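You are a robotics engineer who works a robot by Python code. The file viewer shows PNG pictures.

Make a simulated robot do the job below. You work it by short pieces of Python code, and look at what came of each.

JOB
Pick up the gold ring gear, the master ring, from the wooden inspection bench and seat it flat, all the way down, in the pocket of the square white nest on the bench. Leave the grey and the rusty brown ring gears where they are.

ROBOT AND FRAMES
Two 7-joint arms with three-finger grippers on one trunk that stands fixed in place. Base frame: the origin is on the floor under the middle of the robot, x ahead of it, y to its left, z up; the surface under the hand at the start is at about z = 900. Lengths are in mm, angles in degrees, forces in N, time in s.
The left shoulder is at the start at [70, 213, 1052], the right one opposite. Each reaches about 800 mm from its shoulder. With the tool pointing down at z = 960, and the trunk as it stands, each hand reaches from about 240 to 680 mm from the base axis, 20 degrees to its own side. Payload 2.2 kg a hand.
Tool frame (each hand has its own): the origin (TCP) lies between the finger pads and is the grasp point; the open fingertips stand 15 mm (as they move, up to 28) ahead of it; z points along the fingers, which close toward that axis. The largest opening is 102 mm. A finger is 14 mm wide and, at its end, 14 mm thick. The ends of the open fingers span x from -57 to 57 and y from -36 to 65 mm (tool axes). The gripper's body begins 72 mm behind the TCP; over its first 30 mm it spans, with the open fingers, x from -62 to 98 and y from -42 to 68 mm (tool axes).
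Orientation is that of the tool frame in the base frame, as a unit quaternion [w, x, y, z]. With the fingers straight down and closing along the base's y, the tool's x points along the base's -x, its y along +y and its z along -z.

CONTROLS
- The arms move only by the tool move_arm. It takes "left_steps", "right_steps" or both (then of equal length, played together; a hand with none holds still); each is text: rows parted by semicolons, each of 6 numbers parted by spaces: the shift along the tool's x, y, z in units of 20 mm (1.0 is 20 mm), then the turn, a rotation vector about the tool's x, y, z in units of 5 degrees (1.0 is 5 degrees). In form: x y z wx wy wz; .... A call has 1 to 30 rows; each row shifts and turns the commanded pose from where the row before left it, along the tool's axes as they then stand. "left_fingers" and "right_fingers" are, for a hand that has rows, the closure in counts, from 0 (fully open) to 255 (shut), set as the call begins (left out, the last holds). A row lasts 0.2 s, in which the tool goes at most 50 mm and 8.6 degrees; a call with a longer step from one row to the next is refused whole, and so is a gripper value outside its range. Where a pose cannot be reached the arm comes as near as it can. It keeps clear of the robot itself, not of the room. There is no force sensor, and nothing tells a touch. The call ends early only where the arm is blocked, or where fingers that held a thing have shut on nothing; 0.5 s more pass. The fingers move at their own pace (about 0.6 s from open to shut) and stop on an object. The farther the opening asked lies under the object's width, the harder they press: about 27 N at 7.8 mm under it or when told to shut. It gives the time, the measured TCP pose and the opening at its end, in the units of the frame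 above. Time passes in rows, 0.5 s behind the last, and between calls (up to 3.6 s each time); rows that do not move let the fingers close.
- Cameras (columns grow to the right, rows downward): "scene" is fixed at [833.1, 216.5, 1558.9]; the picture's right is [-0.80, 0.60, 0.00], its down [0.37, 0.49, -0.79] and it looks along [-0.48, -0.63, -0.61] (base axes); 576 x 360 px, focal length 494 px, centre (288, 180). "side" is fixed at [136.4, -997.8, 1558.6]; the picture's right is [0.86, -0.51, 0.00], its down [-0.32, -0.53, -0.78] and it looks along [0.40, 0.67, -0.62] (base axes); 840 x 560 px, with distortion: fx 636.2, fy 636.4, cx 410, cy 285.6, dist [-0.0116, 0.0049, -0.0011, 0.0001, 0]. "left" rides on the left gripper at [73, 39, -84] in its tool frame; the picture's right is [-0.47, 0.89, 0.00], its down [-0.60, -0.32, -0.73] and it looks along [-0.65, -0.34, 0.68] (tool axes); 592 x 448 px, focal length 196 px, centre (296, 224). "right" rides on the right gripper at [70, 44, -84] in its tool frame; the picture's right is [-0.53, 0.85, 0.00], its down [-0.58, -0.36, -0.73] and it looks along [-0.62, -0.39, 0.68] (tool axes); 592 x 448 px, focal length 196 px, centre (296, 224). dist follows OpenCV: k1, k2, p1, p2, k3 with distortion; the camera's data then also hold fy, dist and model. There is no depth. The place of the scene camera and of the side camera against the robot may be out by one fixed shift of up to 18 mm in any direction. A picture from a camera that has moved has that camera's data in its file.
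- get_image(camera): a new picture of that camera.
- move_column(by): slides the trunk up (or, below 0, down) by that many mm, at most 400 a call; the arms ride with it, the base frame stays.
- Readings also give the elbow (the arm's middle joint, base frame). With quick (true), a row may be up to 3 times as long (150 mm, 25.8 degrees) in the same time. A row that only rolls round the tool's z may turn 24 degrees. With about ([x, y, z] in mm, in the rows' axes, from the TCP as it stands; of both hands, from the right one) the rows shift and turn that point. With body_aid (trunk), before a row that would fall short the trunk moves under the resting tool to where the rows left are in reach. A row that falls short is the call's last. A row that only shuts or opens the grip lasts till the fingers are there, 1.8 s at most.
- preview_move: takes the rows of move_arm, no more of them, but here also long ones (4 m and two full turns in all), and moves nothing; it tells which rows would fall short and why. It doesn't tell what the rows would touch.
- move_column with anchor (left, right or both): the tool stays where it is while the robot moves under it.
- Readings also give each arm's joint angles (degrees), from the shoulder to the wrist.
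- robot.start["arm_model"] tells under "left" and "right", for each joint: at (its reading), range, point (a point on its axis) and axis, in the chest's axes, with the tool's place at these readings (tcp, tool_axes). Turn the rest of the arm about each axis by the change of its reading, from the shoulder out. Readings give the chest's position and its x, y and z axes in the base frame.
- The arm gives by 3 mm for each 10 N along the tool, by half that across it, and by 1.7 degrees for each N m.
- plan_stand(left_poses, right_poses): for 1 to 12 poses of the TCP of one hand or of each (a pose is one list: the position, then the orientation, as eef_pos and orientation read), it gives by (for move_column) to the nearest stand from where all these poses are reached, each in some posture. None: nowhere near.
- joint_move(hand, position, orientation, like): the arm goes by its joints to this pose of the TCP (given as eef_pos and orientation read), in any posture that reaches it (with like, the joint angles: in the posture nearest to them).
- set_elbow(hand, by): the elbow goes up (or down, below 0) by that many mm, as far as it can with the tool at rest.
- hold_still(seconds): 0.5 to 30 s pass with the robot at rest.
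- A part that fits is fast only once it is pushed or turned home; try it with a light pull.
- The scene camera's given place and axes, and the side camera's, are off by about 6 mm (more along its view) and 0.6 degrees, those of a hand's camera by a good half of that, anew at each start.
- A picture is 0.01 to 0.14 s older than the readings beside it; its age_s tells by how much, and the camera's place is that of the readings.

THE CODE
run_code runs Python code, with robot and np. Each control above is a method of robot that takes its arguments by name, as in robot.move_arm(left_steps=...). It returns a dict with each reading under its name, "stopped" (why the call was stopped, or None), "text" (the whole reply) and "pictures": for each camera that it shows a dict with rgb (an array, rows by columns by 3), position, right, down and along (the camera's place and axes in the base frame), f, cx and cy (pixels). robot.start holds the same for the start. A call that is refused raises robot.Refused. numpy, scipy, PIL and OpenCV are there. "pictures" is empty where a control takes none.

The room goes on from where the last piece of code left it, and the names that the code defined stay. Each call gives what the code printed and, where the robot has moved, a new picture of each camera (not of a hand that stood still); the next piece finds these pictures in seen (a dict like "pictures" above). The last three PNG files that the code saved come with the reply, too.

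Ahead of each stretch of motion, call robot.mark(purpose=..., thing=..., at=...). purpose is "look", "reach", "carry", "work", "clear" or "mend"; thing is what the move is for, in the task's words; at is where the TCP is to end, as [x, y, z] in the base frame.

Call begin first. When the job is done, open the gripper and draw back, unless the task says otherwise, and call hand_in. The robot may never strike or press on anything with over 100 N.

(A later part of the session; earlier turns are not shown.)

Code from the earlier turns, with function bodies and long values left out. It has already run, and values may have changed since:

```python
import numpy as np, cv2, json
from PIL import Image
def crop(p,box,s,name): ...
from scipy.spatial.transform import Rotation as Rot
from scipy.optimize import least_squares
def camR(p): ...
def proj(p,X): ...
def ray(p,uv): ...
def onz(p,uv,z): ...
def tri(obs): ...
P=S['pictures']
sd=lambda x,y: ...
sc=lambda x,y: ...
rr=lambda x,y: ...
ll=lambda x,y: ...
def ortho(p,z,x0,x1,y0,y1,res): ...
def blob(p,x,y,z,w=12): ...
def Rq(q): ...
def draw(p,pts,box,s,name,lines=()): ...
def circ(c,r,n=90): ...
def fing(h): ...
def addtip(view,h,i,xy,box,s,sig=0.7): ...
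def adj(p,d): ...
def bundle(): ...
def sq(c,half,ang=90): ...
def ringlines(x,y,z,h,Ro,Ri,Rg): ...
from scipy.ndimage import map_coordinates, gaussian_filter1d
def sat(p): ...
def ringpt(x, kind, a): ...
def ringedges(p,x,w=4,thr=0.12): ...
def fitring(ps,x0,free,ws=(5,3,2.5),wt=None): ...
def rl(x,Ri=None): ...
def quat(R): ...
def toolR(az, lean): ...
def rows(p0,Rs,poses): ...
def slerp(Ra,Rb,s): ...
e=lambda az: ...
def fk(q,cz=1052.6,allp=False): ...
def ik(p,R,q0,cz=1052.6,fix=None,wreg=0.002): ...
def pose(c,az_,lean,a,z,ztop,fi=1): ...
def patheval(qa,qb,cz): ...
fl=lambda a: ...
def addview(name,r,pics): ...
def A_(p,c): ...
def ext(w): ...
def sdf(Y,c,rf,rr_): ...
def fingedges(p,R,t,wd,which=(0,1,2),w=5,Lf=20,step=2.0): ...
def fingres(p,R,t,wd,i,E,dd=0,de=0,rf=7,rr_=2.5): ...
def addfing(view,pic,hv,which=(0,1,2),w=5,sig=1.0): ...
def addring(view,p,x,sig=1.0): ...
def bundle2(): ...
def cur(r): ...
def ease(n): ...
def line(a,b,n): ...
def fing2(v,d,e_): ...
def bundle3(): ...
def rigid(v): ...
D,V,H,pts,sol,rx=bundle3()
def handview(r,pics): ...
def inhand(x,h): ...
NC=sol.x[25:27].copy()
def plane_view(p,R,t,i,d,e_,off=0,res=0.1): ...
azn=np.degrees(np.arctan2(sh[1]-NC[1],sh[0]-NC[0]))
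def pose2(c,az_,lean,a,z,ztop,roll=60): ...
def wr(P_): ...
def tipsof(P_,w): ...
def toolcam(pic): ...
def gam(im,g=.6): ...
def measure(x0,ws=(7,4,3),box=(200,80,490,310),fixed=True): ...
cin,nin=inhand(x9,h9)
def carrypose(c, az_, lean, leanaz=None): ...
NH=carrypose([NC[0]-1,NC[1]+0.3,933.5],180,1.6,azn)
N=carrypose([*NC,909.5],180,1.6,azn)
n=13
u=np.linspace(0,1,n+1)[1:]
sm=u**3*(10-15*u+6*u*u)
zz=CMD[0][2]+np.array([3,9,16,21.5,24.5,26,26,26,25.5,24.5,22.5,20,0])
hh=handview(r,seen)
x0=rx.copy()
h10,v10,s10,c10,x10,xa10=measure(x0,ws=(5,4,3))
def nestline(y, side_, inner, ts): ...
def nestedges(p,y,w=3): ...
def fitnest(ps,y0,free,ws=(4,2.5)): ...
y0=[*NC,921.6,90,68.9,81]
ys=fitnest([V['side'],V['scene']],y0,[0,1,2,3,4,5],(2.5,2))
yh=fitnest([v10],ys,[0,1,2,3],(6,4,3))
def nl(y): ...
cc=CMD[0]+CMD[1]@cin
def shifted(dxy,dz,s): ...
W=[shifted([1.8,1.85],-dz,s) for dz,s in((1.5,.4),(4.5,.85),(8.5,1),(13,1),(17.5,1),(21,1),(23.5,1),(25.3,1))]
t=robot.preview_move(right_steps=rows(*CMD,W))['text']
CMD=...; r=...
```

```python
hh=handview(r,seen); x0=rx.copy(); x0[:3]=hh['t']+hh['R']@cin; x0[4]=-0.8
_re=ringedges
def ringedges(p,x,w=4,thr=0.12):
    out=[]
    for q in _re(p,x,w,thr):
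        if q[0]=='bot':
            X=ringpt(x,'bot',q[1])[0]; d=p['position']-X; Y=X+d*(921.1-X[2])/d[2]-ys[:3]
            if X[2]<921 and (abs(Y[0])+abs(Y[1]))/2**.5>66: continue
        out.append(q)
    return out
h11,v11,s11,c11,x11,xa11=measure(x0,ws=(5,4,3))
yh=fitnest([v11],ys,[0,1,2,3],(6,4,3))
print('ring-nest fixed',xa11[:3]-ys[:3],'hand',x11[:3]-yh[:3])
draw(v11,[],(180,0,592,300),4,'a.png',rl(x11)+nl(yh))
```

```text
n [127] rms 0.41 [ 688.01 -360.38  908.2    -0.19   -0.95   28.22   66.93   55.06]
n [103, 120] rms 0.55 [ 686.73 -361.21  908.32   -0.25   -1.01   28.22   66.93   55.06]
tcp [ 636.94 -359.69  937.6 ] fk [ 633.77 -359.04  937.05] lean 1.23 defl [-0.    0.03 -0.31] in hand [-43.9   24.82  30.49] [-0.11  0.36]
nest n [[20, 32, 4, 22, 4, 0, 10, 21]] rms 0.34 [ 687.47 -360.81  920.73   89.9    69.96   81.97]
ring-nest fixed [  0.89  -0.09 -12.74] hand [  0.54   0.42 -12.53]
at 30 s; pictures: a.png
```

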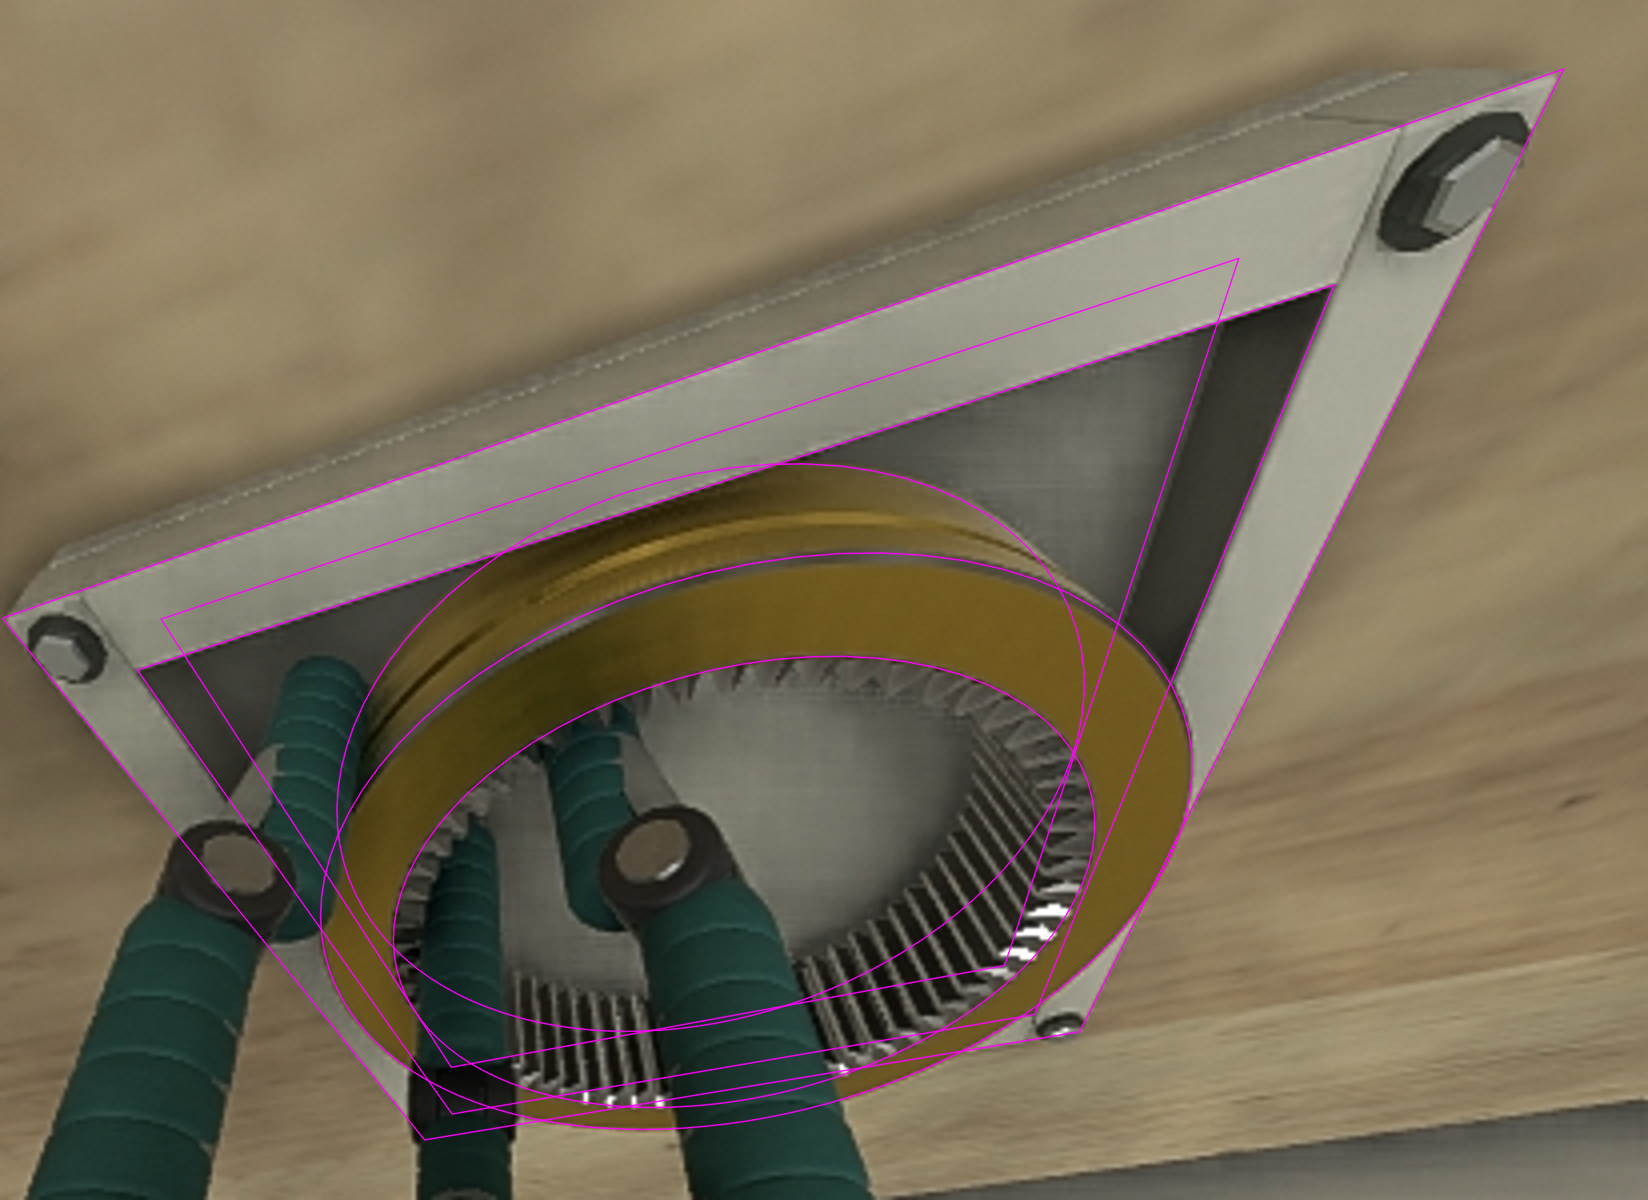

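```python
W=[(CMD[0]+[-0.2,0,-dz],CMD[1]) for dz in(1.5,2.7)]
robot.mark(purpose='carry',thing='gold ring gear',at=fl(W[-1][0]))
r=robot.move_arm(right_steps=rows(*CMD,W)); CMD=W[-1]; print(r['right_eef_pos'],r['right_orientation'],r['right_width'],r['chest axes'][2],r['stopped'],CMD[0])
pz={'right':robot.get_image(camera='right')['pictures']['right']}
hz=handview(r,pz); vz=A_(hz['p'],'right'); x0=x11.copy(); x0[:3]=hz['t']+hz['R']@cin
xz=fitring([vz],x0,[0,1,2,3,4],ws=(5,4,3)); yz=fitnest([vz],yh,[0,1,2,3],(6,4,3)); print(xz[:3]-yz[:3])
if r['stopped'] is None and xz[2]-yz[2]<-12.3:
    def out_(dx,dz,dl): return CMD[0]+[dx,0,dz],Rot.from_rotvec(np.radians([0,-dl,0])).as_matrix()@CMD[1]
    W=[CMD]+[out_(*a) for a in((3,0.5,.7),(4.3,4,1.1),(4.3,13,1.3),(4,26,1.7),(3,40,2.3),(0,50,3))]
    print([round(float(wr(P_)),1) for P_ in W])
    robot.mark(purpose='clear',thing='gold ring gear',at=fl(W[-1][0]))
    r=robot.move_arm(right_steps=rows(*CMD,W),right_fingers=137); CMD=W[-1]; print(r['text'])
```

```text
[636.1, -359.7, 937.6] [0.011, 0.261, 0.965, 0.003] 29.7 [0.0015, -0.0006, 1.0] None [ 635.13 -358.85  934.75]
n [123] rms 0.39 [ 687.1  -359.94  908.36   -0.15   -1.01   28.22   66.93   55.06]
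nest n [[20, 32, 6, 25, 2, 0, 10, 21]] rms 0.37 [ 686.8  -360.73  920.85   89.98   69.96   81.97]
[  0.29   0.79 -12.49]
[578.9, 579.2, 579.0, 578.4, 577.0, 574.6, 569.9]
clock: 33.4
left_eef_pos: [414.3, -3.5, 1317.3]
left_orientation: [0.0, -0.001, 1.0, 0.0]
left_width: 99.7
left_joint angles: [144.2, -1.2, -105.5, 47.0, 141.8, -115.2, 52.8]
left_elbow: [252.1, 179.2, 1392.5]
right_eef_pos: [635.9, -360.6, 985.8]
right_orientation: [0.034, 0.26, 0.965, 0.008]
right_width: 44.8
right_joint angles: [90.2, 30.7, -74.4, 34.1, -103.2, 94.8, -147.5]
right_elbow: [342.3, -342.2, 1160.8]
right joints allow a turn about the tool's z of: [320.0, -20.0]
trunk travel left (down, up): [-690.0, 250.0]
chest position: [-0.5, 0.3, 1152.0]
chest axes: [[1.0, 0.0, -0.0001], [0.0, 1.0, 0.0], [0.0001, 0.0, 1.0]]
at 33 s; pictures: scene, right, side
```

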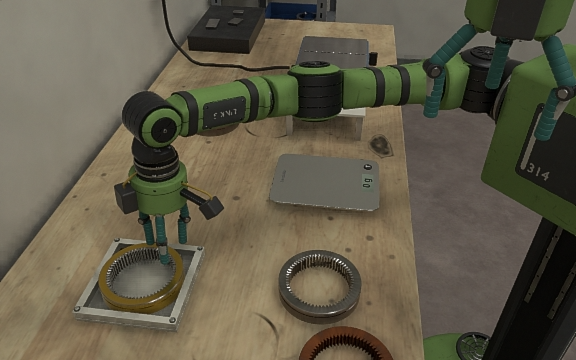

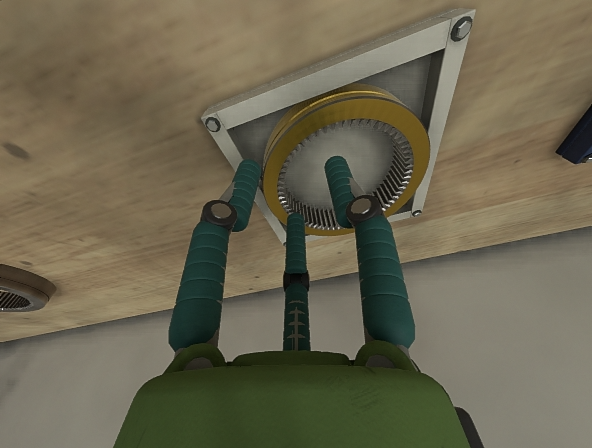

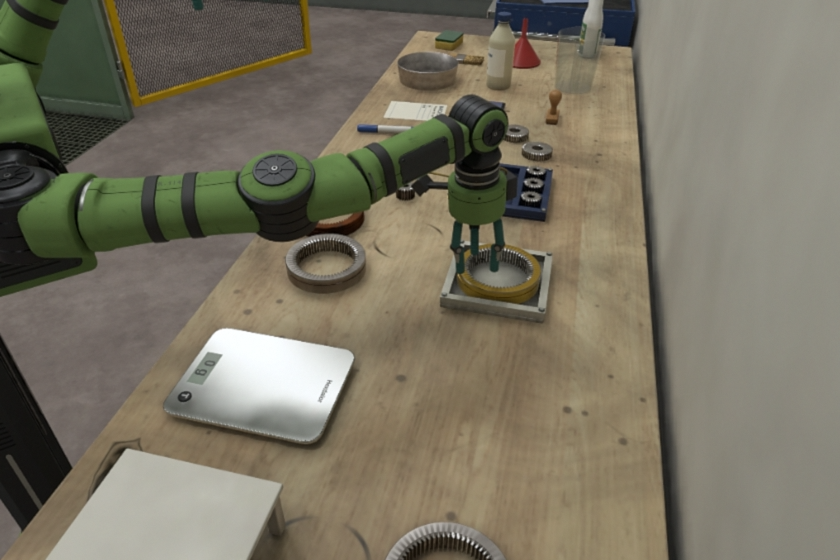

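```python
x0=rx.copy(); x0[:3]=ys[:3]-[0,0,14]
h12,v12,s12,c12,x12,xa12=measure(x0,ws=(6,4,3))
yh=fitnest([v12],ys,[0,1,2,3],(6,4,3)); fitnest([s12,c12],ys,[0,1,2,3],(2.5,2))
print('ring-nest fixed',xa12[:3]-ys[:3],'hand',x12[:3]-yh[:3])
draw(v12,[],(190,0,490,260),5,'a.png',[sq(yh[:3],yh[4],yh[3]),sq([yh[0],yh[1],x12[2]],yh[4],yh[3])])
draw(s12,[],(430,220,565,330),8,'b.png',[])
draw(c12,[],(65,220,215,340),8,'c.png',[])
```

```text
n [137] rms 0.55 [ 685.68 -359.19  907.67    0.05   -0.25   28.22   66.93   55.06]
n [127, 136] rms 0.5 [ 685.58 -360.44  907.38   -0.1    -0.21   28.22   66.93   55.06]
tcp [ 635.79 -359.95  985.46] fk [ 635.79 -359.42  984.15] lean 4.01 defl [-0.12  0.25 -0.13] in hand [-37.92  22.98  81.09] [-3.3  1.8]
nest n [[21, 32, 6, 18, 1, 8, 11, 32]] rms 0.26 [ 686.25 -360.38  921.07   89.99   69.96   81.97]
nest n [[9, 26, 9, 32, 17, 32, 5, 9], [17, 32, 8, 14, 13, 29, 14, 32]] rms 0.19 [ 685.79 -361.16  921.1    89.98   69.96   81.97]
ring-nest fixed [ -0.26   0.69 -13.68] hand [ -0.57   1.2  -13.4 ]
at 33 s; pictures: a.png, b.png, c.png
```

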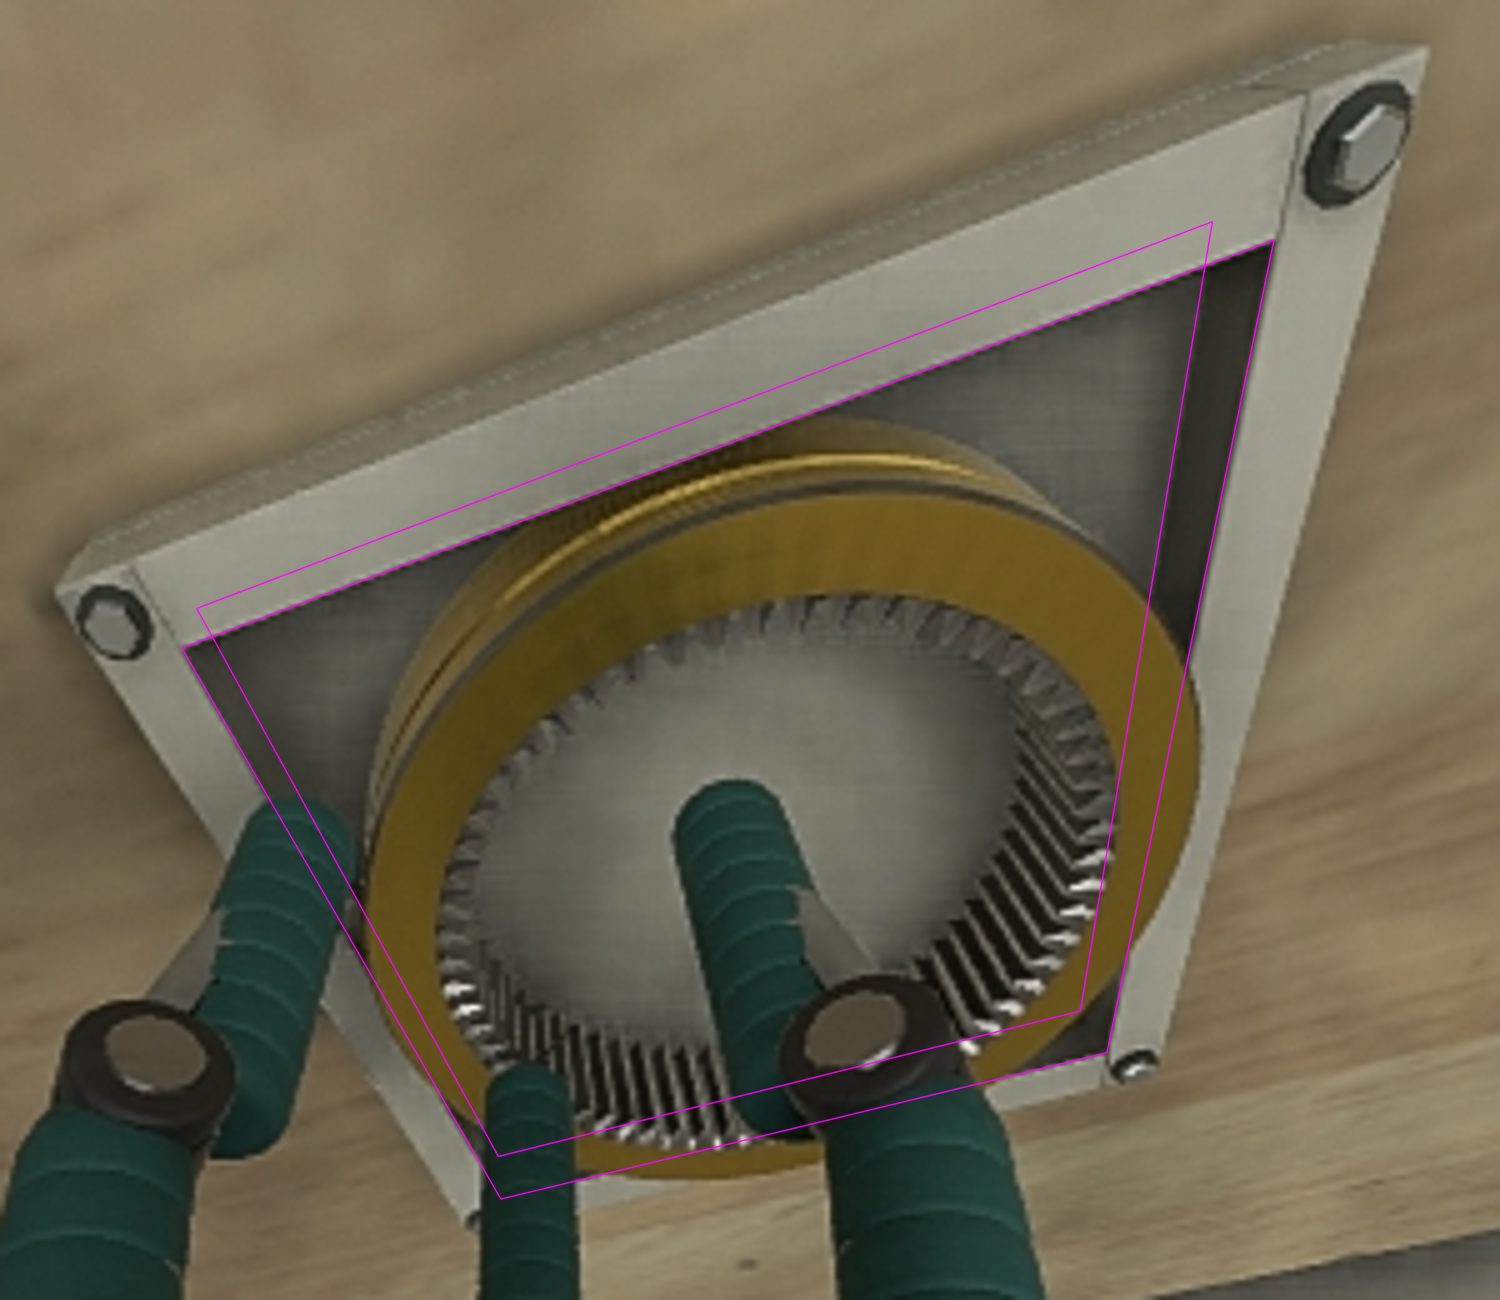

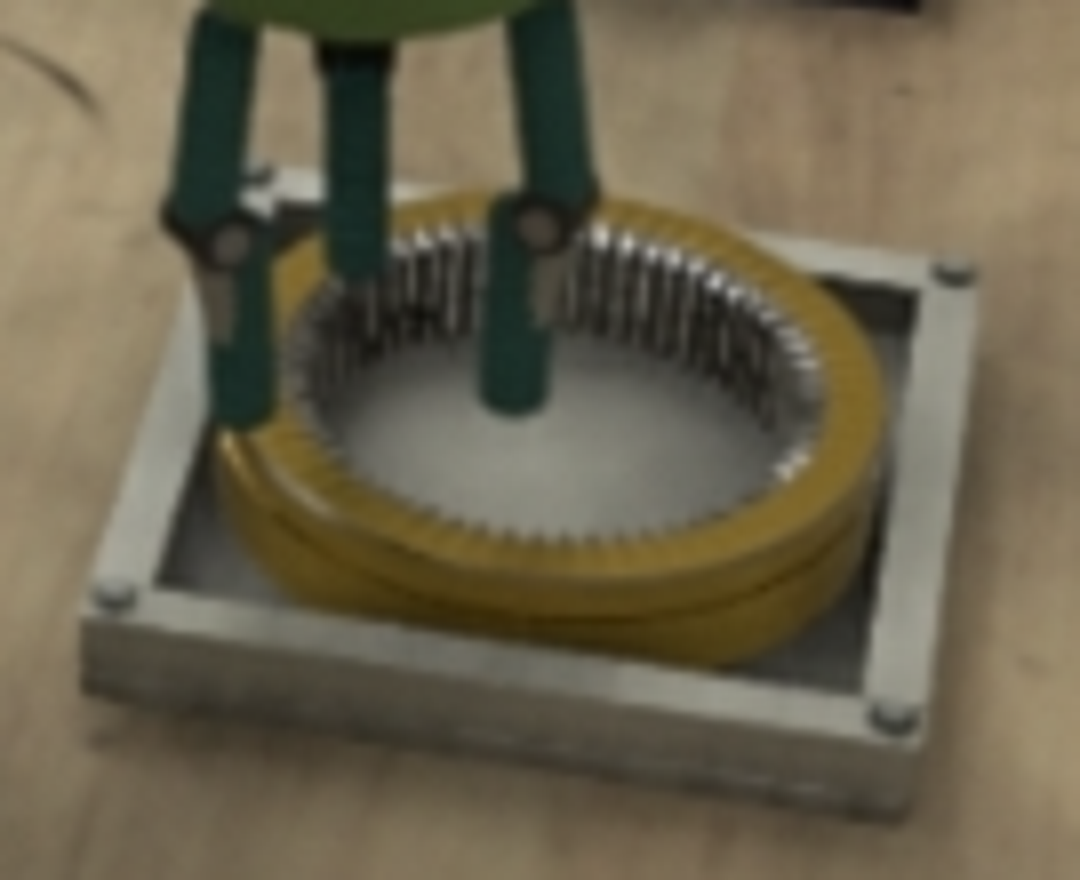

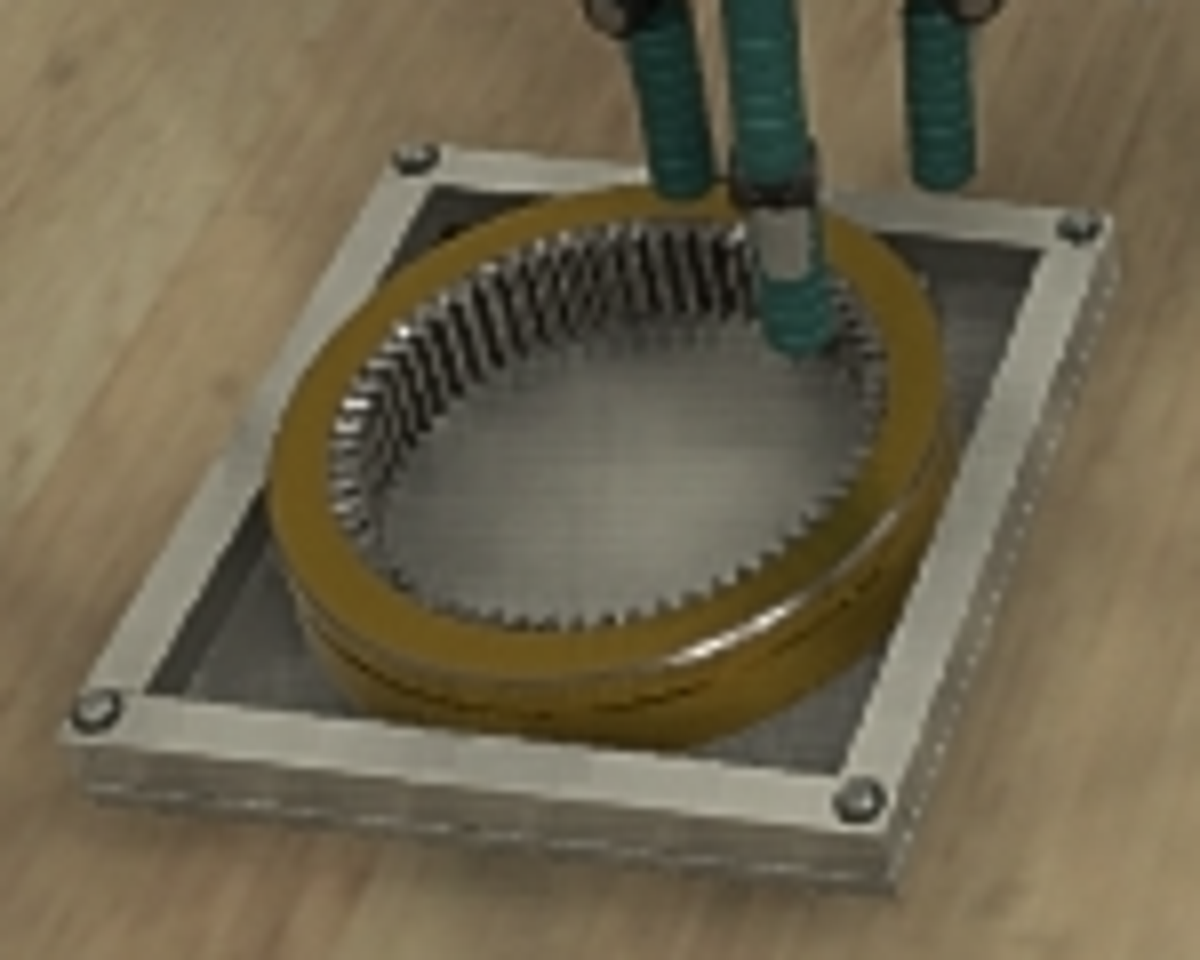

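```python
END=(CMD[0]+90*e(azn)+[0,0,95],CMD[1]); W=line(CMD,END,6)
t=robot.preview_move(right_steps=rows(*CMD,W))['text']; print(t)
if 'every row' in t:
    robot.mark(purpose='clear',thing='gold ring gear',at=fl(END[0]))
    r=robot.move_arm(right_steps=rows(*CMD,W),right_fingers=0); CMD=END; print(r['right_eef_pos'],r['right_width'],r['stopped'])
F={c:robot.get_image(camera=c)['pictures'][c] for c in('side','scene')}
xf=fitring([A_(F['side'],'side'),A_(F['scene'],'scene')],xa12,[0,1,2,3,4]); print(xf[:3]-ys[:3])
Image.fromarray(np.clip(np.abs(F['side']['rgb'].astype(int)-P['side']['rgb'])*3,0,255).astype('u1')).save('a.png')
```

```text
every row is in reach
[548.2, -337.2, 1078.4] 99.9 None
n [157, 150] rms 0.47 [ 685.54 -360.38  907.45    0.11   -0.     28.22   66.93   55.06]
[ -0.31   0.75 -13.61]
at 35 s; pictures: scene, right, side, a.png
```

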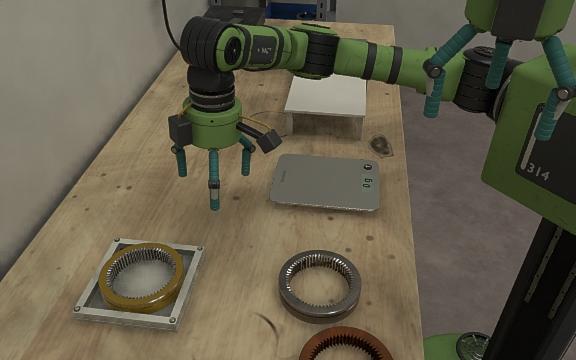

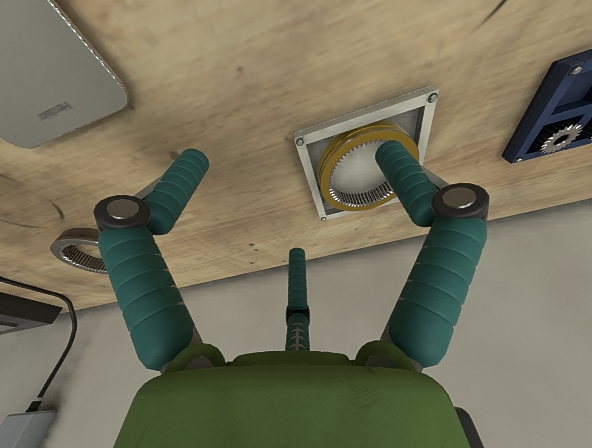

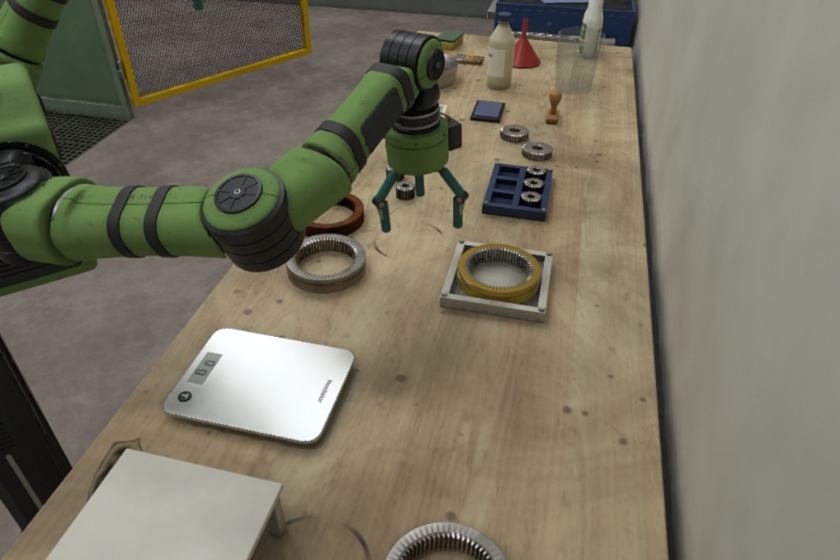

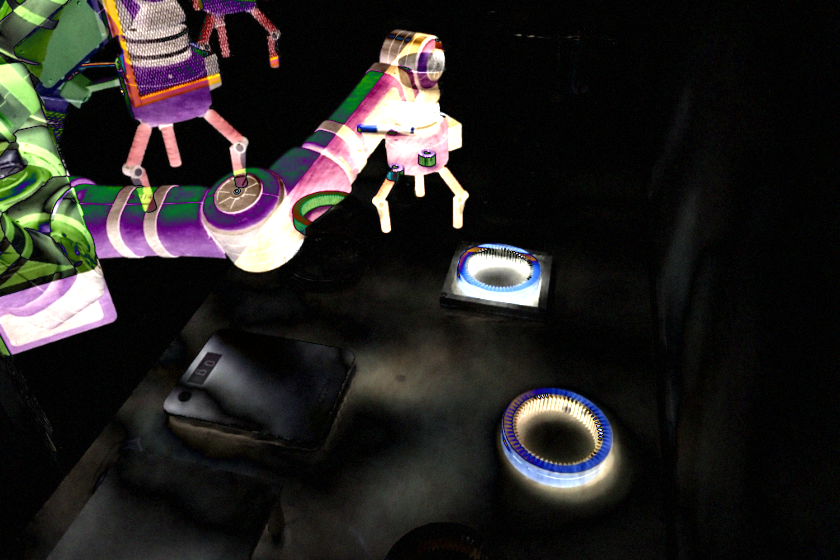

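Request:
hand_in()

```text
Handed in.
```

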